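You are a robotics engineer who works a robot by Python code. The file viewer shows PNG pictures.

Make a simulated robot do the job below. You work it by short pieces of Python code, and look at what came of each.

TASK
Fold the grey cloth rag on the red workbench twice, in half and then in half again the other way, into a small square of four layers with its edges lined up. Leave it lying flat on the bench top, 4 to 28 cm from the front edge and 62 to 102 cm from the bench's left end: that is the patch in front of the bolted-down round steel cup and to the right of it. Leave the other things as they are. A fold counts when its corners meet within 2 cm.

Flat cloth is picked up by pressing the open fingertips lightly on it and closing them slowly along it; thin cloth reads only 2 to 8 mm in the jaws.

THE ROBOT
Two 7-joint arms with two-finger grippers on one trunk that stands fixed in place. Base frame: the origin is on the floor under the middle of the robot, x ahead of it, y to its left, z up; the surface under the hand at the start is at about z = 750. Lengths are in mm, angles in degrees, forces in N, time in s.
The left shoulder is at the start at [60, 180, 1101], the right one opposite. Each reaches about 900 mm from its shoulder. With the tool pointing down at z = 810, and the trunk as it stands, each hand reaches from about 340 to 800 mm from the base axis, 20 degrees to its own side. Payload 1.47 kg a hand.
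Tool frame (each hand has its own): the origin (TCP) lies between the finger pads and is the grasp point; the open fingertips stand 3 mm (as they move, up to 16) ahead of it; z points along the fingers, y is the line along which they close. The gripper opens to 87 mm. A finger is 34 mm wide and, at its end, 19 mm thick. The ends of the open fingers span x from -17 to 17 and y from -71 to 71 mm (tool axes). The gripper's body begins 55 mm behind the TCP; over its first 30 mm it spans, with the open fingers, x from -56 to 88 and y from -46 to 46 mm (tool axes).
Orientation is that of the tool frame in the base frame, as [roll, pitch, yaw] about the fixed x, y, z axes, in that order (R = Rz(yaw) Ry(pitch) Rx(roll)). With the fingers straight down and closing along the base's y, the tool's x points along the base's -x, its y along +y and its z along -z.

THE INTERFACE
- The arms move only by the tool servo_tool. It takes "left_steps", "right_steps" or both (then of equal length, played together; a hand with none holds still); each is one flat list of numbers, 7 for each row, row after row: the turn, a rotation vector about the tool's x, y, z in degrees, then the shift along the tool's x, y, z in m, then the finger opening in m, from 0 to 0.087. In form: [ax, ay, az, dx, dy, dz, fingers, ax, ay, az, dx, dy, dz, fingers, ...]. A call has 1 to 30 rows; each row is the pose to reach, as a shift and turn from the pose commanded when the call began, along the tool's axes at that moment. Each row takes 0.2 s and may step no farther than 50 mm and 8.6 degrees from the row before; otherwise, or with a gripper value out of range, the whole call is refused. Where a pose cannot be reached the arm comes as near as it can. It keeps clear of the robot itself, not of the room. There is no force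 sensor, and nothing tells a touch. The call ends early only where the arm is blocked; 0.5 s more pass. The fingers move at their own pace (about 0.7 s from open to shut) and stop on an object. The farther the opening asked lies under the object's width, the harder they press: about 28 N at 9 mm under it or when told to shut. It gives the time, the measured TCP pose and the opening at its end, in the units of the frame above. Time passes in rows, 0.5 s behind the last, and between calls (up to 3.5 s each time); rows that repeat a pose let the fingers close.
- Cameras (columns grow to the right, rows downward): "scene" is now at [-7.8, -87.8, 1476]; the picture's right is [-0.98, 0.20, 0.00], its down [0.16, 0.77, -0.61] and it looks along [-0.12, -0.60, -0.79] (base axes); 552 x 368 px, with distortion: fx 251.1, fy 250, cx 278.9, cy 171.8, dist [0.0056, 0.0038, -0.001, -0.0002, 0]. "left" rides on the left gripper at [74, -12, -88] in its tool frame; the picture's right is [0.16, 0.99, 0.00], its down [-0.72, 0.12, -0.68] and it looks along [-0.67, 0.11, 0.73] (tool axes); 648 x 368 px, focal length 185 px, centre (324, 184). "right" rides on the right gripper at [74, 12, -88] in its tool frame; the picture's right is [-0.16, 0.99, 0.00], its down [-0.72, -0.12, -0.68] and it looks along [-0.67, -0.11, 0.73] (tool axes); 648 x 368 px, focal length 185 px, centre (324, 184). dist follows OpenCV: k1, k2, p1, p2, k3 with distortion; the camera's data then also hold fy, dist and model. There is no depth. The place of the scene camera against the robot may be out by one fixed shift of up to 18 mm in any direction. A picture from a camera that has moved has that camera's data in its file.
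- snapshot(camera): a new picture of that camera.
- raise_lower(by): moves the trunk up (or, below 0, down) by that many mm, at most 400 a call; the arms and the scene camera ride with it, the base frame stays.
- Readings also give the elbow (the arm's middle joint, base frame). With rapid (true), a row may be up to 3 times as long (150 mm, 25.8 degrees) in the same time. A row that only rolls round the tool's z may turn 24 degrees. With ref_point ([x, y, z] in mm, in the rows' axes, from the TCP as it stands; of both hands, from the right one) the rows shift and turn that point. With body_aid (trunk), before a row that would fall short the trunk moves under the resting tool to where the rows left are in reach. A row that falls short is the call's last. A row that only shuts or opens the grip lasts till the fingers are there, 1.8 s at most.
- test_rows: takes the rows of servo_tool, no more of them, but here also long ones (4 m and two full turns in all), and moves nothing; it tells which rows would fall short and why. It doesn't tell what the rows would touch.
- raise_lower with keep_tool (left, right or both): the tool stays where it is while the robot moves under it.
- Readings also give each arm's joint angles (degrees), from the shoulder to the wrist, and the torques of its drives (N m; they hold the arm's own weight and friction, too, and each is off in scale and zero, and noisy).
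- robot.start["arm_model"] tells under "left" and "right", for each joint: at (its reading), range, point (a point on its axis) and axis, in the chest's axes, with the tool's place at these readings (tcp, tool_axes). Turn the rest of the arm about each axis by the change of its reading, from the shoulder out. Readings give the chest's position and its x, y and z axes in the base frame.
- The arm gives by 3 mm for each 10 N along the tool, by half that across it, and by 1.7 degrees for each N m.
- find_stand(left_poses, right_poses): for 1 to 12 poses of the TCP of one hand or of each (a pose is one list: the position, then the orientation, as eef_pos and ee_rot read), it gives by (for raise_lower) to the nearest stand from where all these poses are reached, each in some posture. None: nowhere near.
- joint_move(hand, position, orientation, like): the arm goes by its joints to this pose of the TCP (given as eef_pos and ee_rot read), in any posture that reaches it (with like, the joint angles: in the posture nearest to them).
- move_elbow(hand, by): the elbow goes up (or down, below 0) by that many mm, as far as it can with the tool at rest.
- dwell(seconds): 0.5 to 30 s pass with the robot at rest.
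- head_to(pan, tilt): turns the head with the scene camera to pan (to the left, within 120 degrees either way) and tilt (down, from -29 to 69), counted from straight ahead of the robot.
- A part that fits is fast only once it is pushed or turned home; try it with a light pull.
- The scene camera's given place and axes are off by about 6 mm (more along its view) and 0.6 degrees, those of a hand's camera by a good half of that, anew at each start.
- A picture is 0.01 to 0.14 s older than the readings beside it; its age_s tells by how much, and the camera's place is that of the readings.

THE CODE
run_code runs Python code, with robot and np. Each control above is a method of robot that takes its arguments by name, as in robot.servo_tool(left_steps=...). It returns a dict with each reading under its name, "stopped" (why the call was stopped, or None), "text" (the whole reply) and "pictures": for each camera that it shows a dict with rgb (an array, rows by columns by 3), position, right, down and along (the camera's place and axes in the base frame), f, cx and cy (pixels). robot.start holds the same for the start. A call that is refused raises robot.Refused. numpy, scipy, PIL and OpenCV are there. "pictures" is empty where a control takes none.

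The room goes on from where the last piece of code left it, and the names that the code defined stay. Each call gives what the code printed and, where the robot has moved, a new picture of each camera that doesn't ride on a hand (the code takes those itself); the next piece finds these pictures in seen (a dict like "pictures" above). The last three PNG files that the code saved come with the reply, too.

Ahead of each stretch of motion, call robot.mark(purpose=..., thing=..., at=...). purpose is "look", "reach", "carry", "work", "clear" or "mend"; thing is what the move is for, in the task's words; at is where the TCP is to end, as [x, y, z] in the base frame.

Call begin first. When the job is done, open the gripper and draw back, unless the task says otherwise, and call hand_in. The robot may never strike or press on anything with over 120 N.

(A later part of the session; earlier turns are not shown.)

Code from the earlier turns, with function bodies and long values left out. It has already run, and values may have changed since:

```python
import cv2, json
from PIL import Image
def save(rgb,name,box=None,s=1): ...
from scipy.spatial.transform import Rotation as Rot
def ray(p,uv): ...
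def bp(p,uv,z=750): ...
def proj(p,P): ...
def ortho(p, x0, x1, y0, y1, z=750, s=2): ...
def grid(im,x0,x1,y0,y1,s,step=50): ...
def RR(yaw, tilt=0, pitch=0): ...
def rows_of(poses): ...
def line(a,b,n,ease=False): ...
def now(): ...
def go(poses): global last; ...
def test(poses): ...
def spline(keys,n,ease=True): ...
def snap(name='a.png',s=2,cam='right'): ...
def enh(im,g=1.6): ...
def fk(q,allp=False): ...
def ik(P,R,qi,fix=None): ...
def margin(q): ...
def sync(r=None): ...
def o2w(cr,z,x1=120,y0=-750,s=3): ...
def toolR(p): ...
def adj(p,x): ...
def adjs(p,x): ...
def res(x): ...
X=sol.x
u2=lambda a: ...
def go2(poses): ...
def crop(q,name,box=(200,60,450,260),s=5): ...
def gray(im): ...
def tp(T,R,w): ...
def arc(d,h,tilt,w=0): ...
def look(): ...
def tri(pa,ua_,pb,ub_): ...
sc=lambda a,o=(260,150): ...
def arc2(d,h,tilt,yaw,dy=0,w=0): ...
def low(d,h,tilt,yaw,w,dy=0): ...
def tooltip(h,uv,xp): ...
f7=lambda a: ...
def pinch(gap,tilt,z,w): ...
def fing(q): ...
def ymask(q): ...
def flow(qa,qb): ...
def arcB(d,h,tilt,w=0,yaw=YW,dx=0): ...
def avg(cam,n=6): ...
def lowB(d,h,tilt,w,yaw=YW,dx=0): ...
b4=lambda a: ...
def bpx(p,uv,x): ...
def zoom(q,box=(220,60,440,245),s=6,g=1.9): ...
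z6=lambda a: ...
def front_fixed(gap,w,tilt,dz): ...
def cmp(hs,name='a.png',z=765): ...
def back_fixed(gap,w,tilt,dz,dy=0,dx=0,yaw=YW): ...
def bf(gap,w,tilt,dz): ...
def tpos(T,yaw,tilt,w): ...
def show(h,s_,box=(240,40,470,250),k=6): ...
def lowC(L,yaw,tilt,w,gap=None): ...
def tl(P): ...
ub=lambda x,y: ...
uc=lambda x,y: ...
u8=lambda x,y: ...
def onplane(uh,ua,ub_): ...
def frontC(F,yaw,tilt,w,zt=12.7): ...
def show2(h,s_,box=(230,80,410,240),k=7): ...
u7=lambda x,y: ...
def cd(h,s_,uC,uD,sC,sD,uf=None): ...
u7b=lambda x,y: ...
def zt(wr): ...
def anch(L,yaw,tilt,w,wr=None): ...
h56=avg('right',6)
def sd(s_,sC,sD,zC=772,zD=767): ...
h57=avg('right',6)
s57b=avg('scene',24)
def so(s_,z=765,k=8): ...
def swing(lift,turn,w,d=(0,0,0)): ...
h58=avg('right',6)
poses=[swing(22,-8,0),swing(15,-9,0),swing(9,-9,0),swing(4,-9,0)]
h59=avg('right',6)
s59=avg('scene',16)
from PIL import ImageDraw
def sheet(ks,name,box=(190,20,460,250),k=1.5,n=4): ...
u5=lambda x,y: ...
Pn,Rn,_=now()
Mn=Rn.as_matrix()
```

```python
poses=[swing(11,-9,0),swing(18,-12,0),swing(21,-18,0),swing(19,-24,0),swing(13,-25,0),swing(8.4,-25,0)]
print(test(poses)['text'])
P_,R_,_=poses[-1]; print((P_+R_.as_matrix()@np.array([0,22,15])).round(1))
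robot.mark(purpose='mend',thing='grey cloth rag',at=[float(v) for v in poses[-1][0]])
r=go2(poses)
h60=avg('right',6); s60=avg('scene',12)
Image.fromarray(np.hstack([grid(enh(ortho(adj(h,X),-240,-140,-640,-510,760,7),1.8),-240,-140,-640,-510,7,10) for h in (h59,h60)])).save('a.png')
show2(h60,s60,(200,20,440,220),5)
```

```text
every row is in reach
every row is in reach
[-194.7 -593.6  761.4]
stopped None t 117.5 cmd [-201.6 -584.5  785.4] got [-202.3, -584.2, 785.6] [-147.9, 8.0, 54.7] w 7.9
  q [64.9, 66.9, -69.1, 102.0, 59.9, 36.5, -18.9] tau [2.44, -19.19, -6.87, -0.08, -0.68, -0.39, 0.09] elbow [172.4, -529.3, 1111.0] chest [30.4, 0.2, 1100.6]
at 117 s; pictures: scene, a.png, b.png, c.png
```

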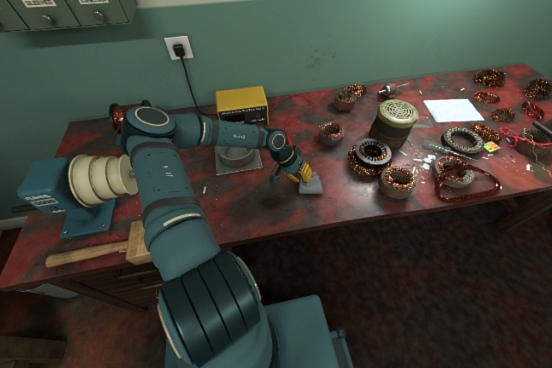

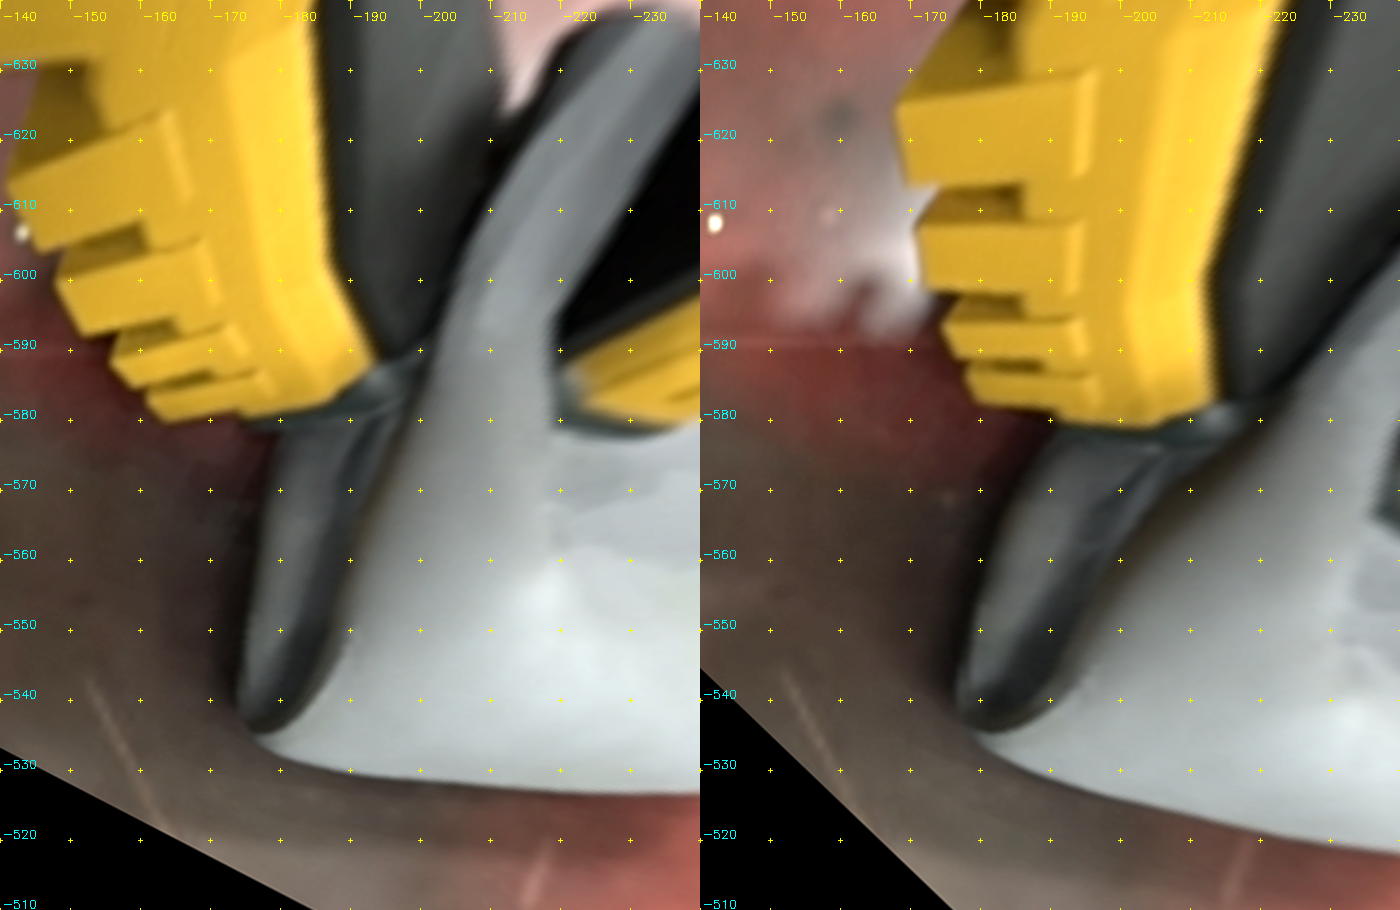

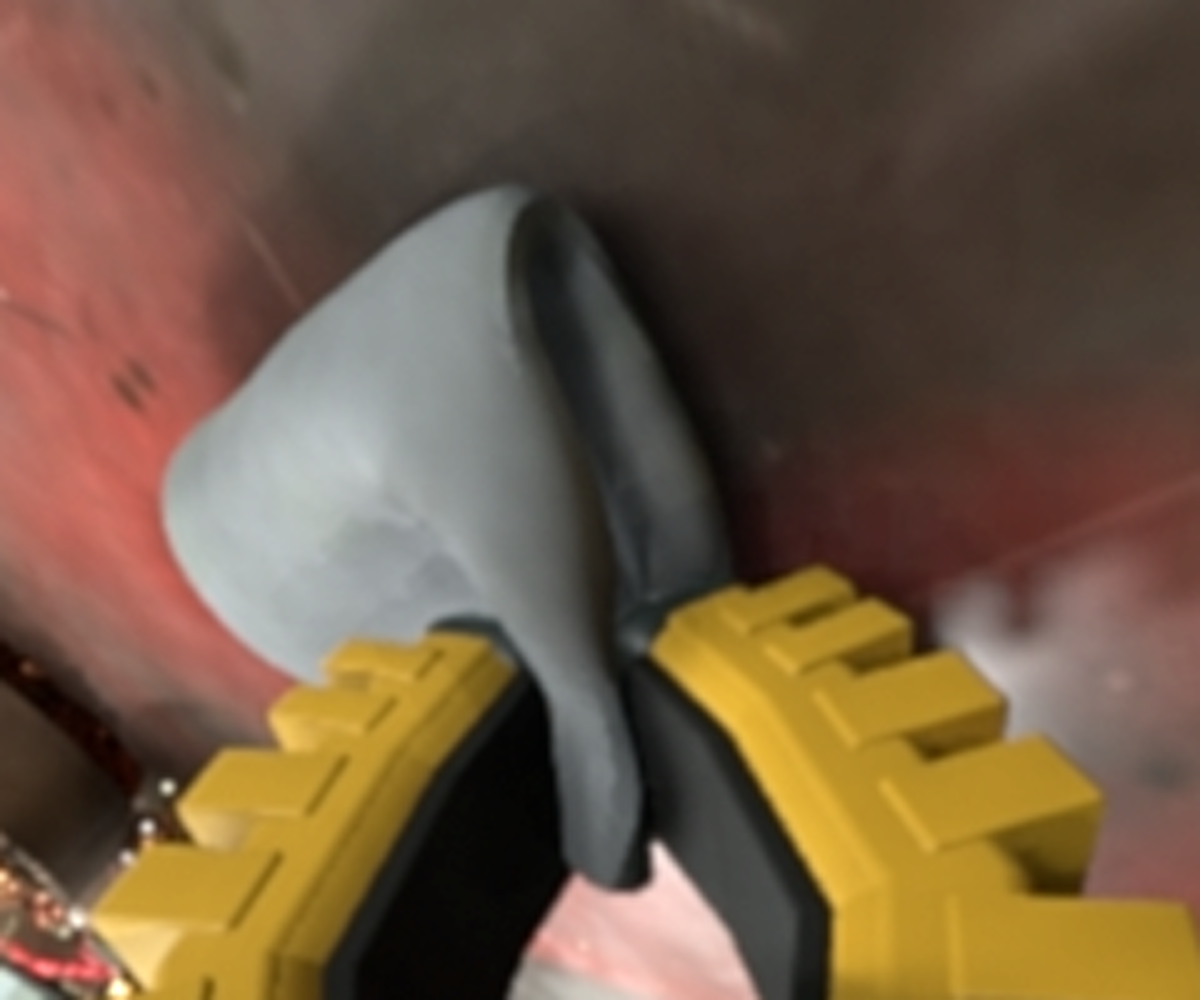

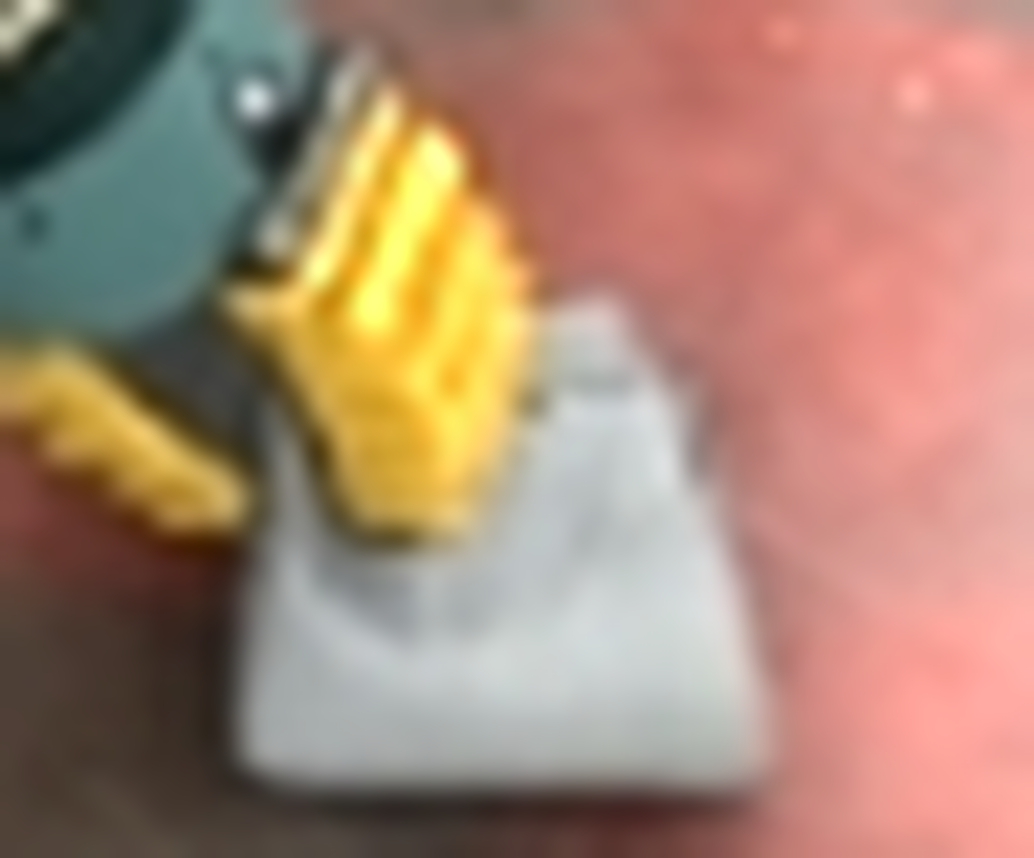

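```python
import time
class Sim:
    def __init__(s,l=23,t=5,mu=1.0,mut=0.4,N=33,off=0):
        s.N=N; s.ds=160/(N-1); s.t=t; s.mu=mu; s.mut=mut; g=9810.; s.g=g
        y=np.linspace(-80,80,N)   # index 0 = back end (A/B), last = front end (C/D)
        s.x=np.vstack([np.c_[y,np.full(N,t/2)],np.c_[y+off,np.full(N,1.5*t)]]); s.v=np.zeros_like(s.x)
        s.kb=g/s.ds*l**3/s.ds; s.ks=6e6; s.kc=8e5; s.dt=2e-4
        s.a=np.r_[0:N-1,N:2*N-1]; s.b=s.a+1
        I=np.arange(2*N)[:,None]; s.mask=((I//N)==(s.a//N)[None])&(np.abs(I-s.a[None]-.5)<3.2)
        s.et=np.zeros((2*N,2)); s.eg=np.zeros(2*N); s.grip=None; s.ext=None
    def step(s):
        x,v,N=s.x,s.v,s.N; F=np.zeros_like(x); F[:,1]-=s.g; F-=25*v
        e=x[s.b]-x[s.a]; L=np.hypot(e[:,0],e[:,1]); u=e/L[:,None]
        f=(s.ks*(L-s.ds)+300*((v[s.b]-v[s.a])*u).sum(1))[:,None]*u; F[s.a]+=f; F[s.b]-=f
        n=np.c_[-u[:,1],u[:,0]]; i0=np.r_[0:N-2,N-1:2*N-3]; i1=i0+1
        th=np.arctan2(u[i0,0]*u[i1,1]-u[i0,1]*u[i1,0],(u[i0]*u[i1]).sum(1)); M=np.zeros(len(L)); M[i1]-=s.kb*th; M[i0]+=s.kb*th
        f=(M/L)[:,None]*n; F[s.b]+=f; F[s.a]-=f
        d=x[:,None]-x[s.a][None]; p=np.clip((d*u[None]).sum(2)/L,0,1); r=d-p[...,None]*e[None]; D=np.hypot(r[...,0],r[...,1]); D[s.mask]=99
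        own=np.vstack([n[:N-1],n[N-2:N-1],n[N-1:],n[-1:]]); side=(r*own[:,None]).sum(2)>0; ar=np.arange(2*N)
        for k in (0,1):
            Dk=np.where(side==k,D,99); j=Dk.argmin(1); dd=Dk[ar,j]; on=dd<s.t; s.et[~on,k]=0; i=ar[on]
            if len(i):
                j=j[on]; dd=dd[on]; nn=r[i,j]/dd[:,None]; pp=p[i,j][:,None]; vr=v[i]-(1-pp)*v[s.a[j]]-pp*v[s.b[j]]; tt=np.c_[-nn[:,1],nn[:,0]]
                Nf=np.maximum(.5*s.kc*(s.t-dd)-100*(vr*nn).sum(1),0); et=s.et[i,k]+(vr*tt).sum(1)*s.dt; lim=s.mu*Nf/(.5*s.kc); et=np.clip(et,-lim,lim); s.et[i,k]=et
                f=Nf[:,None]*nn-(.5*s.kc*et)[:,None]*tt; F[i]+=f; np.add.at(F,s.a[j],-(1-pp)*f); np.add.at(F,s.b[j],-pp*f)
        Nf=np.maximum(s.kc*(s.t/2-x[:,1])-200*v[:,1],0)*(x[:,1]<s.t/2); lim=s.mut*Nf/s.kc; s.eg=np.clip(s.eg+v[:,0]*s.dt,-lim,lim); F[:,1]+=Nf; F[:,0]-=s.kc*s.eg
        if s.grip is not None:
            idx,tg=s.grip; F[idx]+=2e6*(tg-x[idx])-500*v[idx]
        if s.ext is not None: F+=s.ext
        s.v+=F*s.dt; s.x+=s.v*s.dt
    def run(s,T):
        for i in range(int(T/s.dt)): s.step()
    def clamp(s,idx,P,ang):
        c,sn=np.cos(ang),np.sin(ang); s.loc=(s.x[idx]-P)@np.array([[c,-sn],[sn,c]]); s.idx=idx; s.P=np.array(P,float); s.ang=ang
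    def move(s,P,ang,T):
        n=int(T/s.dt); P0,a0=s.P,s.ang
        for i in range(n):
            f=(i+1)/n; a=a0+(ang-a0)*f; c,sn=np.cos(a),np.sin(a); s.grip=(s.idx,P0+(np.array(P)-P0)*f+s.loc@np.array([[c,sn],[-sn,c]])); s.step()
        s.P=np.array(P,float); s.ang=ang
    def off(s):
        N=s.N; ue=s.x[N-1]-s.x[N-2]; ue/=np.linalg.norm(ue); return 'A-B %.1f D-C %.1f  B %.1f C %.1f/%.1f top %.1f'%(s.x[0,0]-s.x[N,0],(s.x[-1]-s.x[N-1])@ue,s.x[0,0],*s.x[N-1],s.x[:,1].max()+s.t/2)
    def draw(s):
        im=np.full((300,600,3),255,np.uint8)
        for k,c in ((0,(200,60,60)),(1,(60,60,200))):
            P=s.x[k*s.N:(k+1)*s.N]; cv2.polylines(im,[np.c_[300+3*P[:,0],290-3*P[:,1]].astype(np.int32)],False,c,int(3*s.t)-3,cv2.LINE_AA)
        cv2.putText(im,s.off(),(5,15),0,.5,(0,0,0)); return im
t0=time.time(); sm=Sim(); sm.run(.05); N=sm.N
sm.clamp(np.r_[N-4:N,2*N-4:2*N],[65,5],0); ims=[]
for P,a in [((58,30),35),((35,55),60),((5,66),95),((-30,58),125),((-55,38),142),((-63,30),145)]:
    sm.move(P,np.radians(a),.3); print(sm.off()); ims.append(sm.draw())
sm.grip=None; sm.run(.6); print('free',sm.off()); ims.append(sm.draw()); ims.append(ims[0]*0)
Image.fromarray(np.vstack([np.hstack(ims[i:i+2]) for i in range(0,8,2)])).save('a.png'); print(time.time()-t0)
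```

```text
A-B 0.5 D-C 0.1  B -80.4 C 71.7/36.5 top 43.1
A-B 1.8 D-C 0.1  B -80.2 C 44.7/66.7 top 71.7
A-B 2.5 D-C 0.1  B -80.2 C 6.2/81.1 top 83.6
A-B 2.5 D-C 0.1  B -80.2 C -36.5/71.7 top 74.2
A-B 2.5 D-C 0.0  B -80.2 C -65.2/49.2 top 51.7
A-B 2.5 D-C 0.0  B -80.2 C -73.8/40.7 top 43.2
free A-B 2.7 D-C 18.3  B -80.1 C -69.1/17.5 top 33.3
22.46650218963623
at 117 s; pictures: a.png
```

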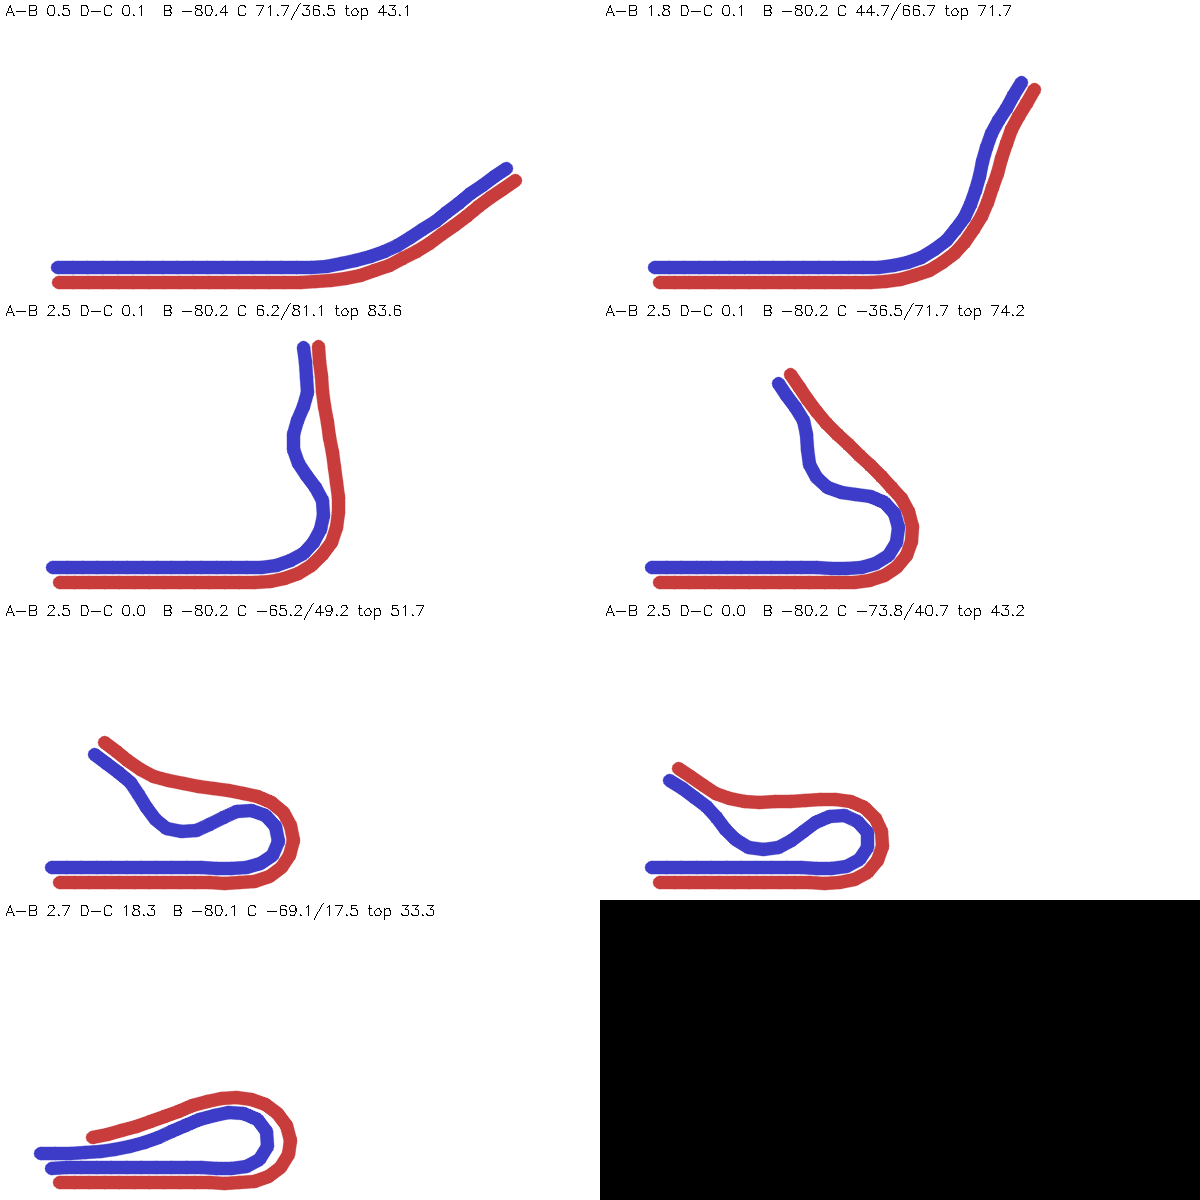

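```python
h60b=avg('right',16)
def zz(h,box=(295,80,365,170),k=10):
    x0,y0,x1,y1=box; g=h['rgb'][y0:y1,x0:x1].astype(float)
    g=255*np.clip(g/130,0,1)**0.7
    return cv2.resize(g.astype(np.uint8),None,fx=k,fy=k,interpolation=cv2.INTER_CUBIC)
Image.fromarray(np.hstack([zz(h56),zz(h57)])).save('a.png')
Image.fromarray(np.hstack([zz(h58),zz(h60b)])).save('b.png')
```

```text
at 117 s; pictures: a.png, b.png
```

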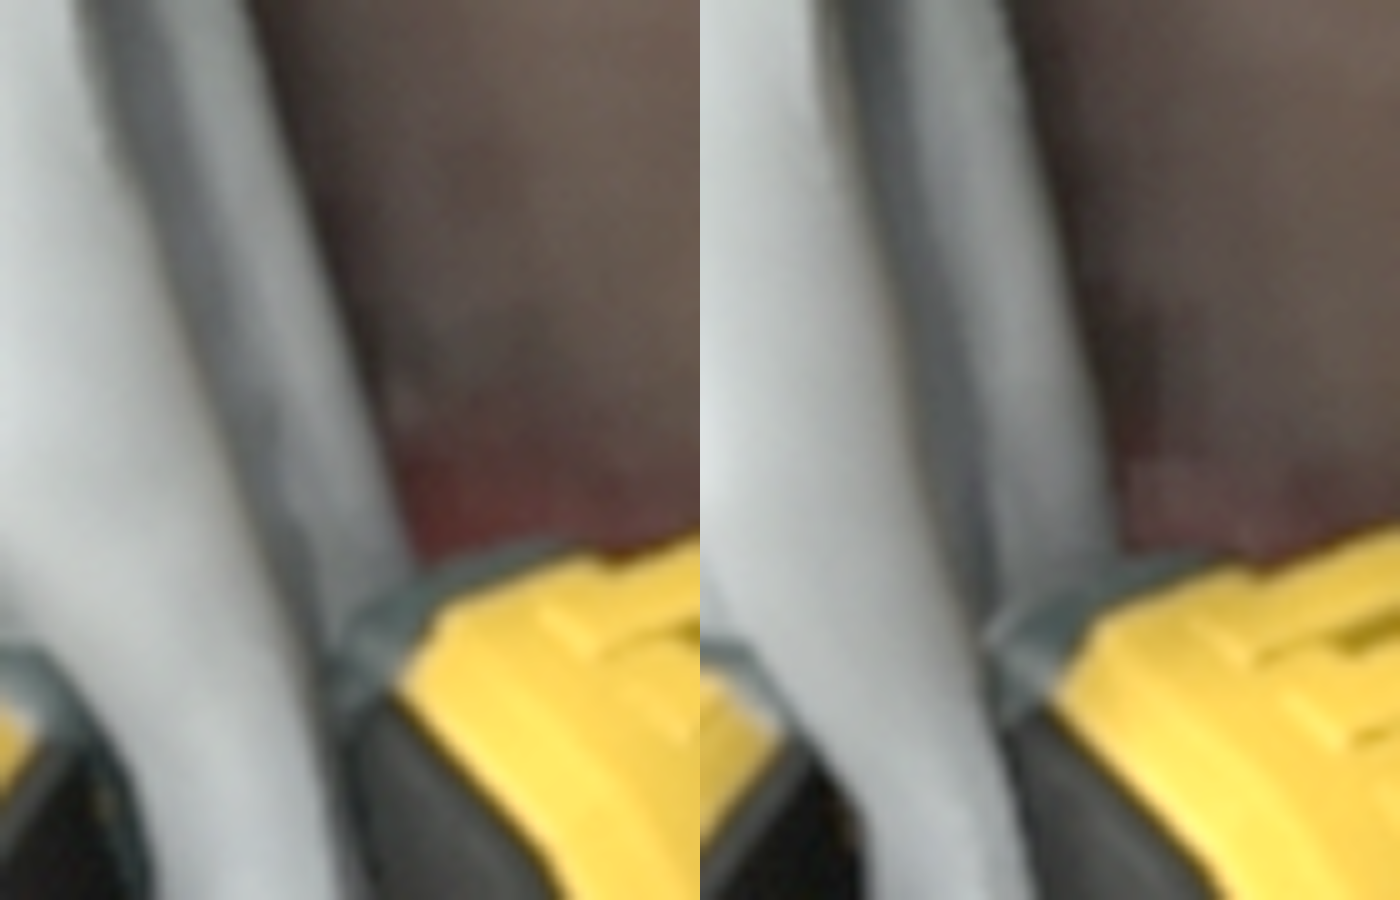

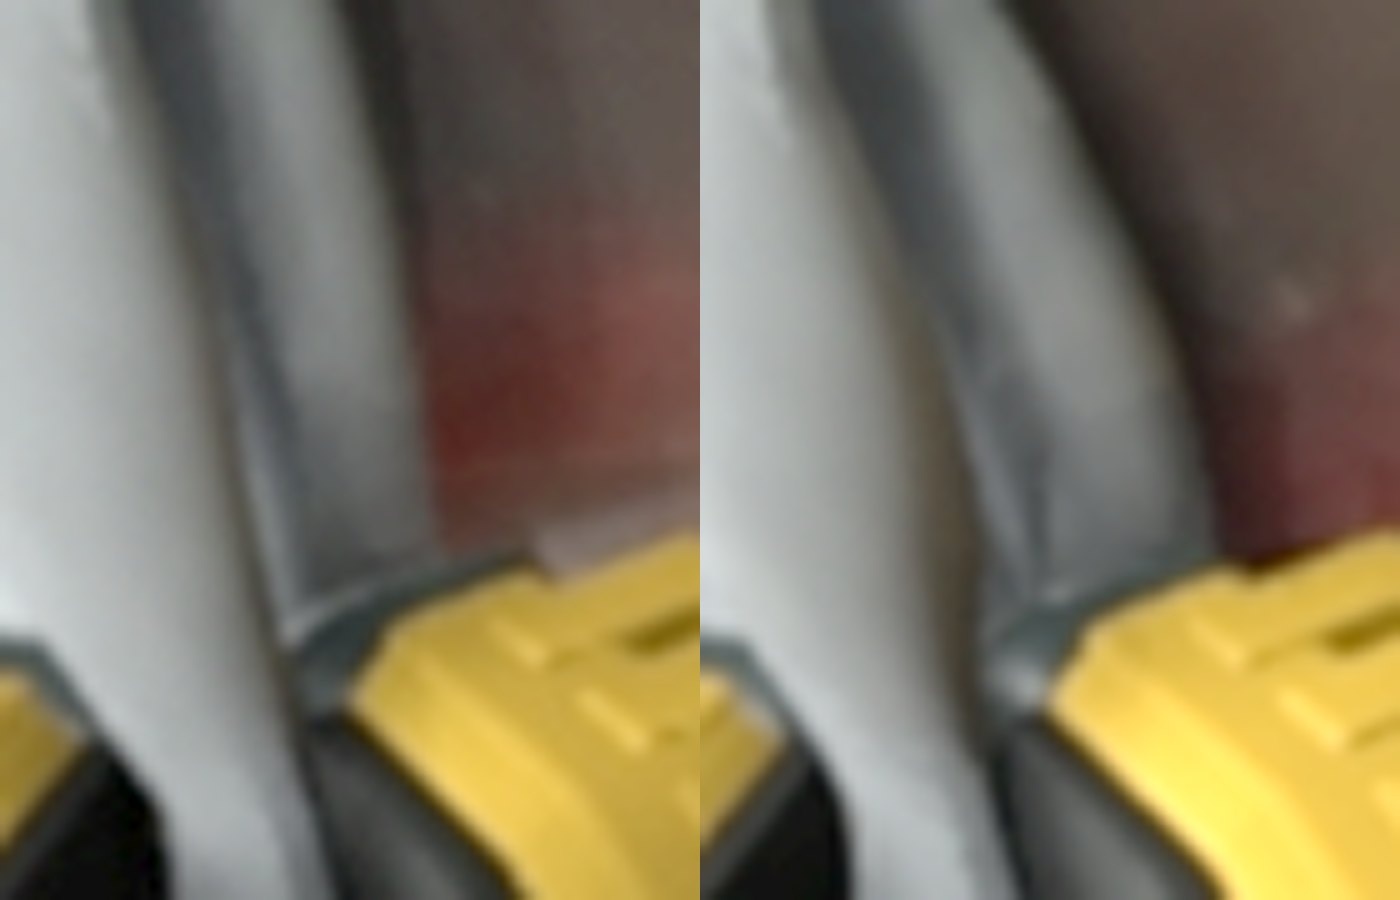

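```python
print([ (j.get('range')) for j in robot.start['arm_model']['right']['joints']] if 'joints' in robot.start['arm_model']['right'] else robot.start['arm_model']['right'])
poses=[swing(12,-19,0),swing(12,-12,0),swing(9,-6,0),swing(9,-5,18),swing(9,-5,18,(0,0,2)),swing(9,-5,18,(1,0,7)),swing(9,-5,18,(1,0,8))]
print(test(poses)['text'])
robot.mark(purpose='mend',thing='grey cloth rag',at=[float(v) for v in poses[-1][0]])
r=go2(poses)
h61=avg('right',6); s61=avg('scene',10)
Image.fromarray(zz(h61,(280,60,380,200),8)).save('a.png')
show2(h61,s61,(200,20,440,220),5)
```

```text
{'at': [37.28, 10.21, -8.1, 113.8, -18.57, 43.16, -32.91], 'range': [[-129.0, 129.0], [-84.0, 118.0], [-147.0, 147.0], [2.0, 147.0], [-164.0, 164.0], [-115.0, 115.0], [-172.0, 172.0]], 'point': [[30.0, -122.9, -155.6], [30.0, -179.7, 0.0], [45.4, -227.6, 96.9], [107.2, -361.7, 307.9], [184.3, -425.8, 253.8], [315.5, -510.7, 87.2], [315.5, -510.7, 17.2]], 'axis': [[0.0, 0.3429, -0.9394], [0.6057, 0.7475, 0.2729], [0.141, -0.4383, 0.8877], [0.71, 0.6697, 0.2179], [0.5744, -0.3717, -0.7293], [0.5433, 0.8396, 0.0], [0.0001, 0.0, -1.0]], 'slides': [False, False, False, False, False, False, False], 'tcp': [315.6, -510.8, -105.2], 'tool_axes': [[-1.0, -0.0001, -0.0001], [-0.0001, 1.0, 0.0], [0.0001, 0.0, -1.0]]}
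every row is in reach
every row is in reach
stopped None t 119.1 cmd [-184.  -589.3  794. ] got [-184.1, -589.2, 793.0] [-148.3, 8.8, 74.8] w 19.8
  q [65.1, 54.8, -58.5, 111.1, 68.5, 15.4, -48.9] tau [2.3, -18.15, -6.11, -1.28, -0.49, -0.51, 0.2] elbow [160.8, -523.1, 1181.0] chest [31.0, 0.2, 1100.2]
at 119 s; pictures: scene, a.png, b.png, c.png
```

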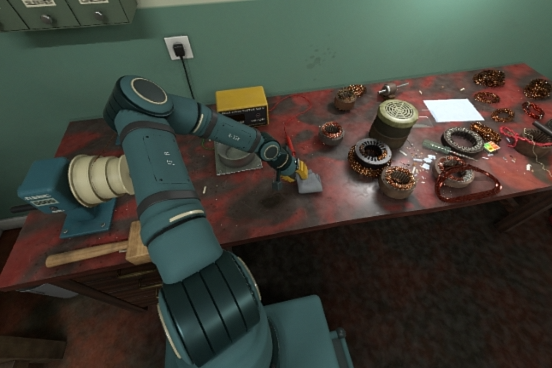

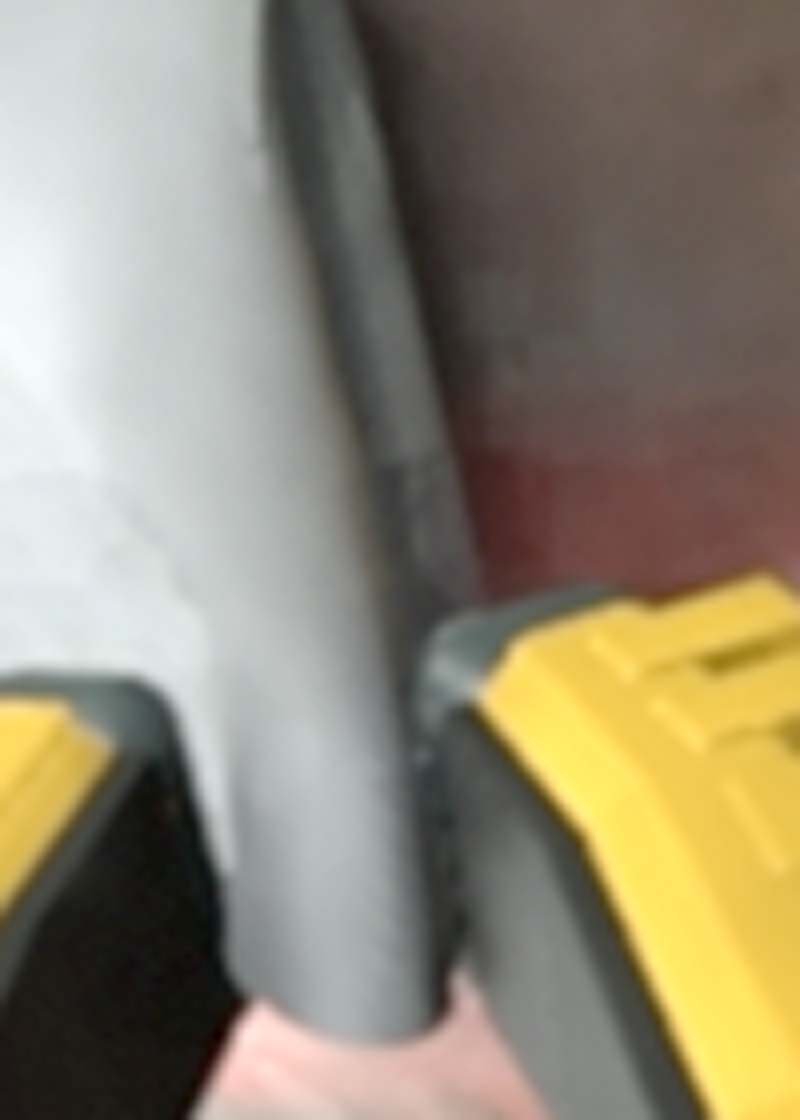

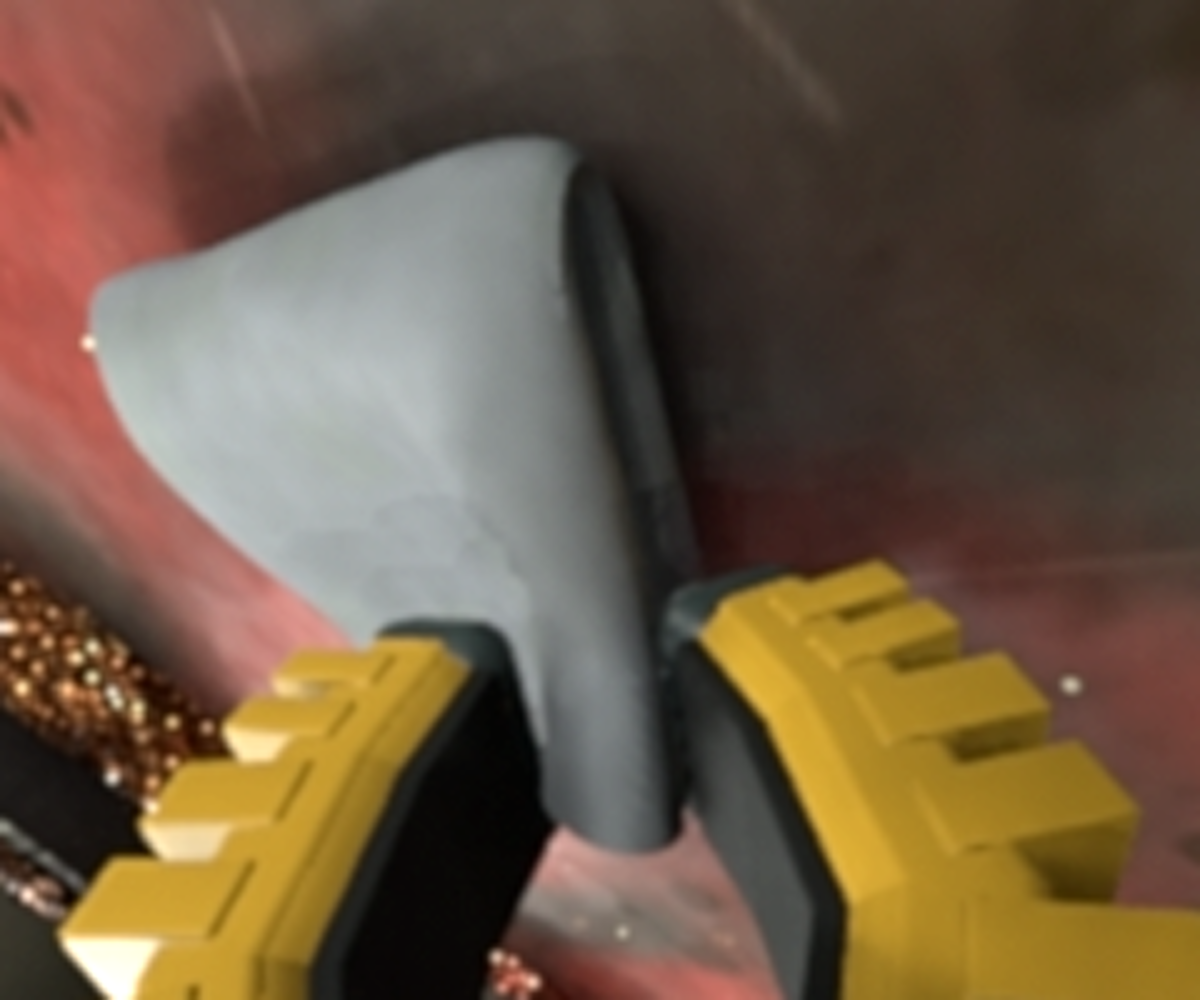

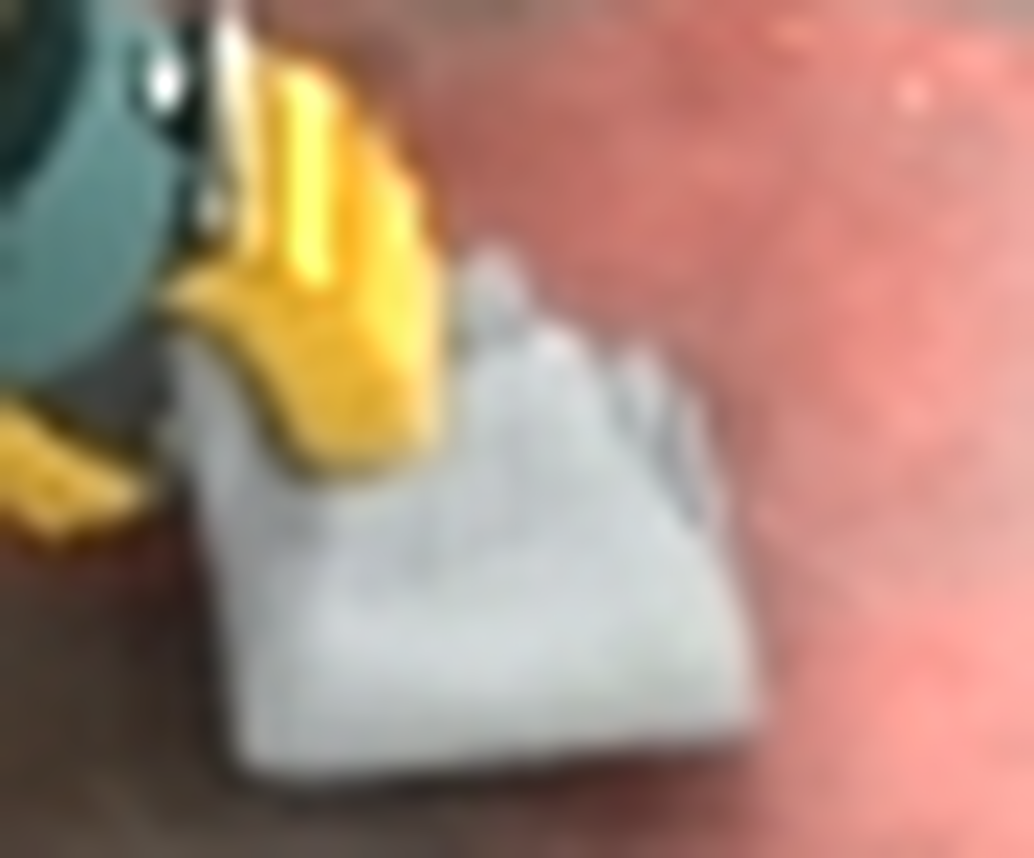

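```python
s61=avg('scene',32)
S=adjs(s61,X[7:13])
for nm,u,z in [('D',(492,243),772),('C',(572,322),777),('A',(642,343),762),('B',(697,395),757)]: print(nm,bp(S,[uc(*u)],z)[0].round(1))
print('apex',bp(S,[uc(250,782)],763)[0].round(1),'nose r',bp(S,[uc(765,725)],763)[0].round(1))
Image.fromarray(so(s61,760,9)).save('a.png')
def sblue(s_,name='b.png'):
    g=s_['rgb'][162:197,292:330].astype(float)
    Image.fromarray(cv2.resize(np.clip((g[...,2]-40)*2.0,0,255).astype(np.uint8),None,fx=28,fy=28,interpolation=cv2.INTER_CUBIC)).save(name)
sblue(s61)
```

```text
D [-242.5 -620.3  772. ]
C [-248.8 -598.   777. ]
A [-263.9 -602.2  762. ]
B [-271.2 -593.4  757. ]
apex [-177.9 -531.5  763. ] nose r [-259.4 -524.8  763. ]
at 119 s; pictures: a.png, b.png
```

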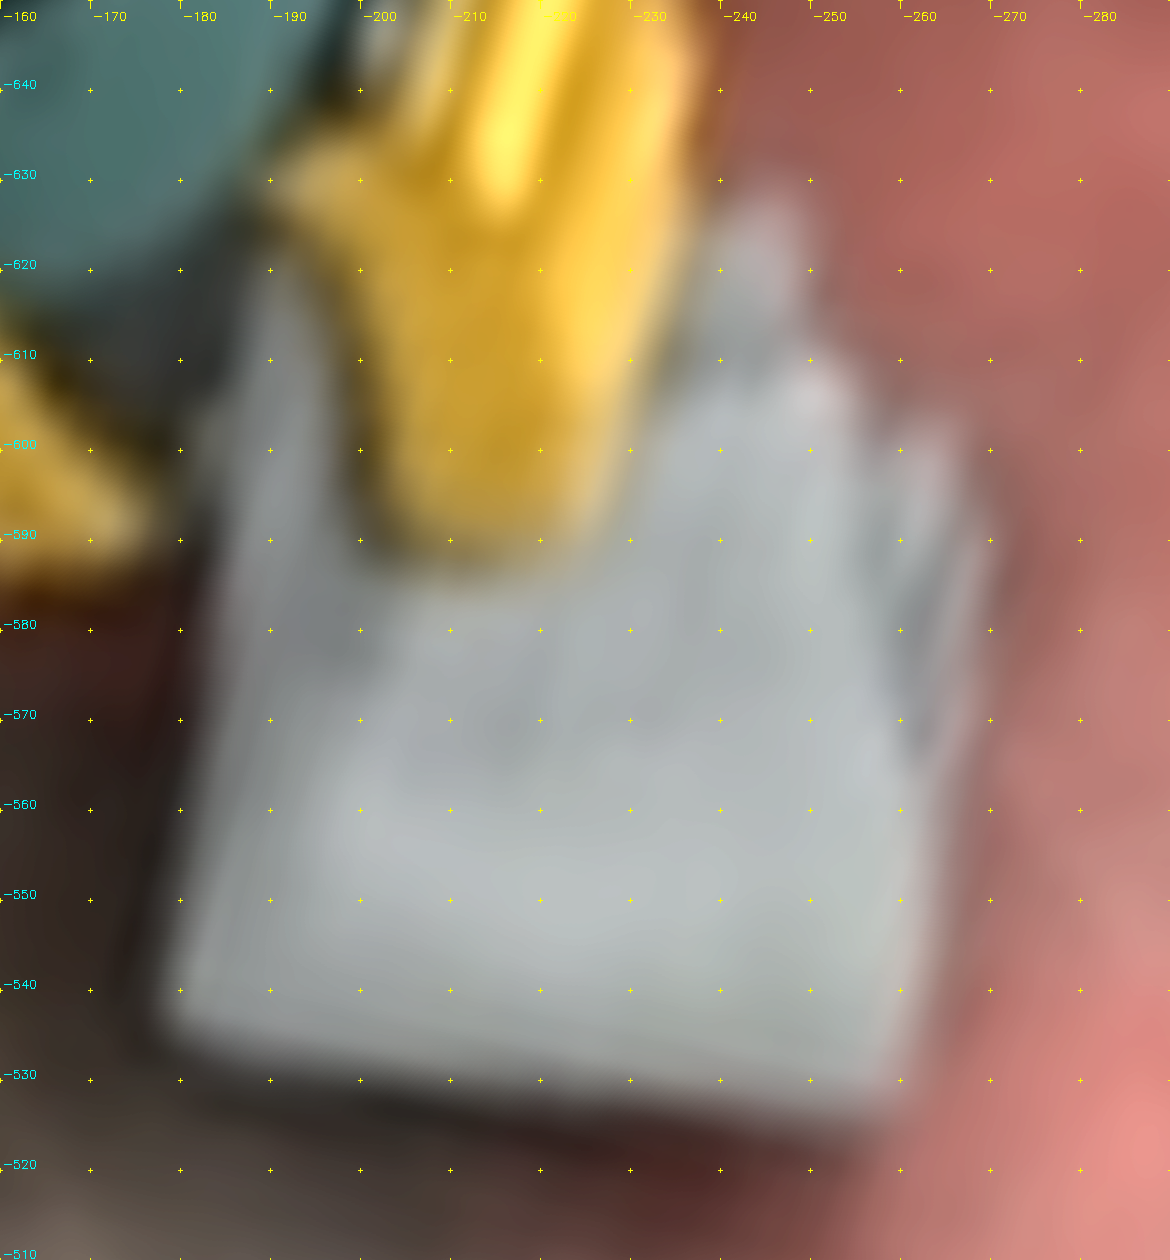

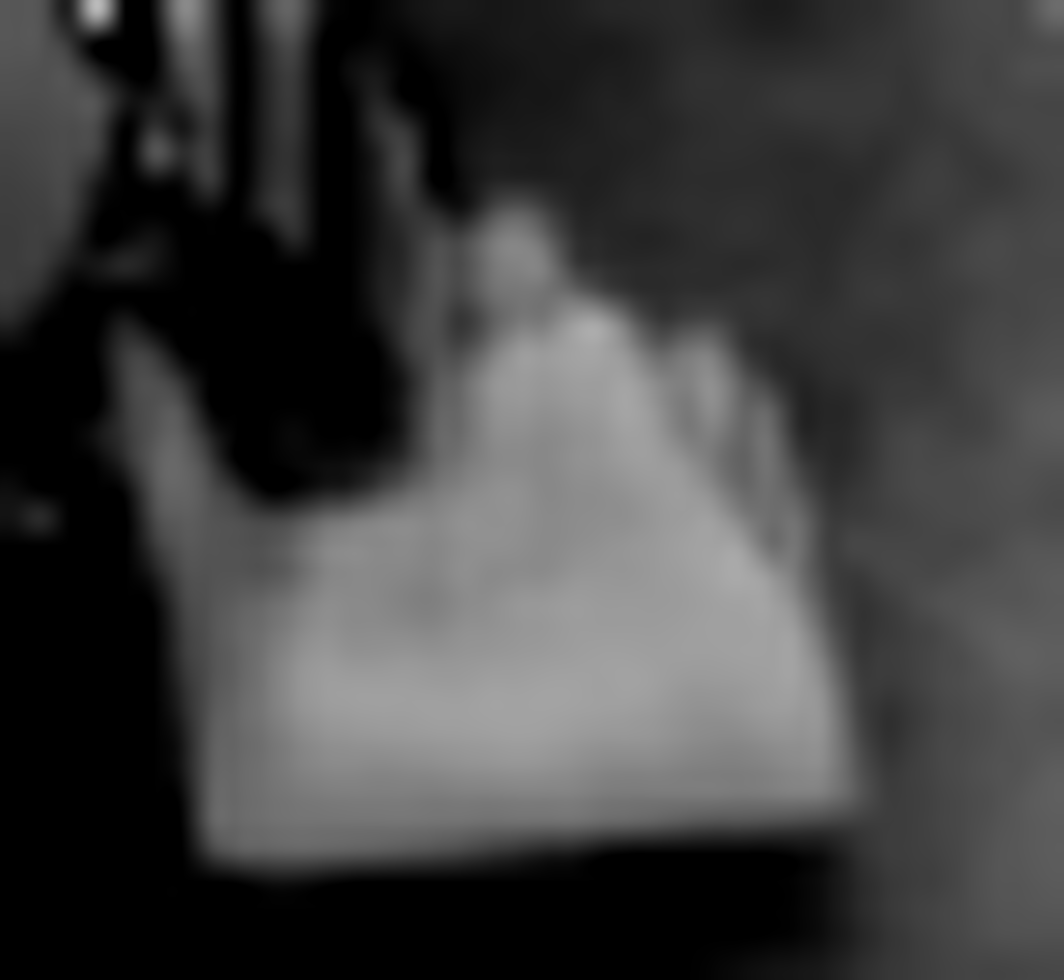

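```python
Pn,Rn,_=now(); Mn=Rn.as_matrix()
sh=0.6*(19.8-7.9)*Mn[:,1]
Pc0=Pn+sh+[0,0,1]; Rc0=Rn; print(Pc0,(Pc0+Mn@np.array([0,0,13])).round(1))
AP=np.array([-179,-538,762.])
poses=[(Pn+0.2*sh,Rn,12),(Pn+0.6*sh+[0,0,.5],Rn,6),(Pc0,Rn,0)]
robot.mark(purpose='mend',thing='grey cloth rag',at=[float(v) for v in Pc0])
r=go2(poses)
h62=avg('right',4); s62=avg('scene',16)
poses=[swing(7,0,0),swing(14,-1,0),swing(21,-3,0),swing(27,-6,0)]
robot.mark(purpose='mend',thing='grey cloth rag',at=[float(v) for v in poses[-1][0]])
if r['right_width']>4: r=go2(poses)
h63=avg('right',6); s63=avg('scene',16)
Image.fromarray(np.hstack([so(s62,760,6),so(s63,760,6)])).save('a.png')
show2(h63,s63,(200,20,440,220),5)
```

```text
[-178.25 -591.44  791.28] [-185.2 -591.3  780.3]
stopped None t 120.2 cmd [-178.2 -591.4  791.3] got [-177.4, -591.4, 791.0] [-148.3, 8.8, 74.8] w 4.7
  q [63.8, 55.7, -59.3, 110.9, 68.0, 16.1, -47.2] tau [1.6, -18.67, -6.45, -0.71, -0.56, -0.49, 0.16] elbow [169.3, -517.0, 1176.2] chest [31.1, 0.2, 1100.2]
stopped None t 121.8 cmd [-181.8 -572.2  812.3] got [-182.9, -574.6, 812.7] [-156.8, 34.5, 65.7] w 4.2
  q [108.5, 33.7, -1.8, 125.9, 36.4, -34.8, -21.7] tau [4.26, -18.38, -0.45, -1.37, -0.35, -0.78, 0.16] elbow [-12.9, -484.6, 1288.9] chest [31.1, 0.2, 1100.0]
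at 122 s; pictures: scene, a.png, b.png, c.png
```

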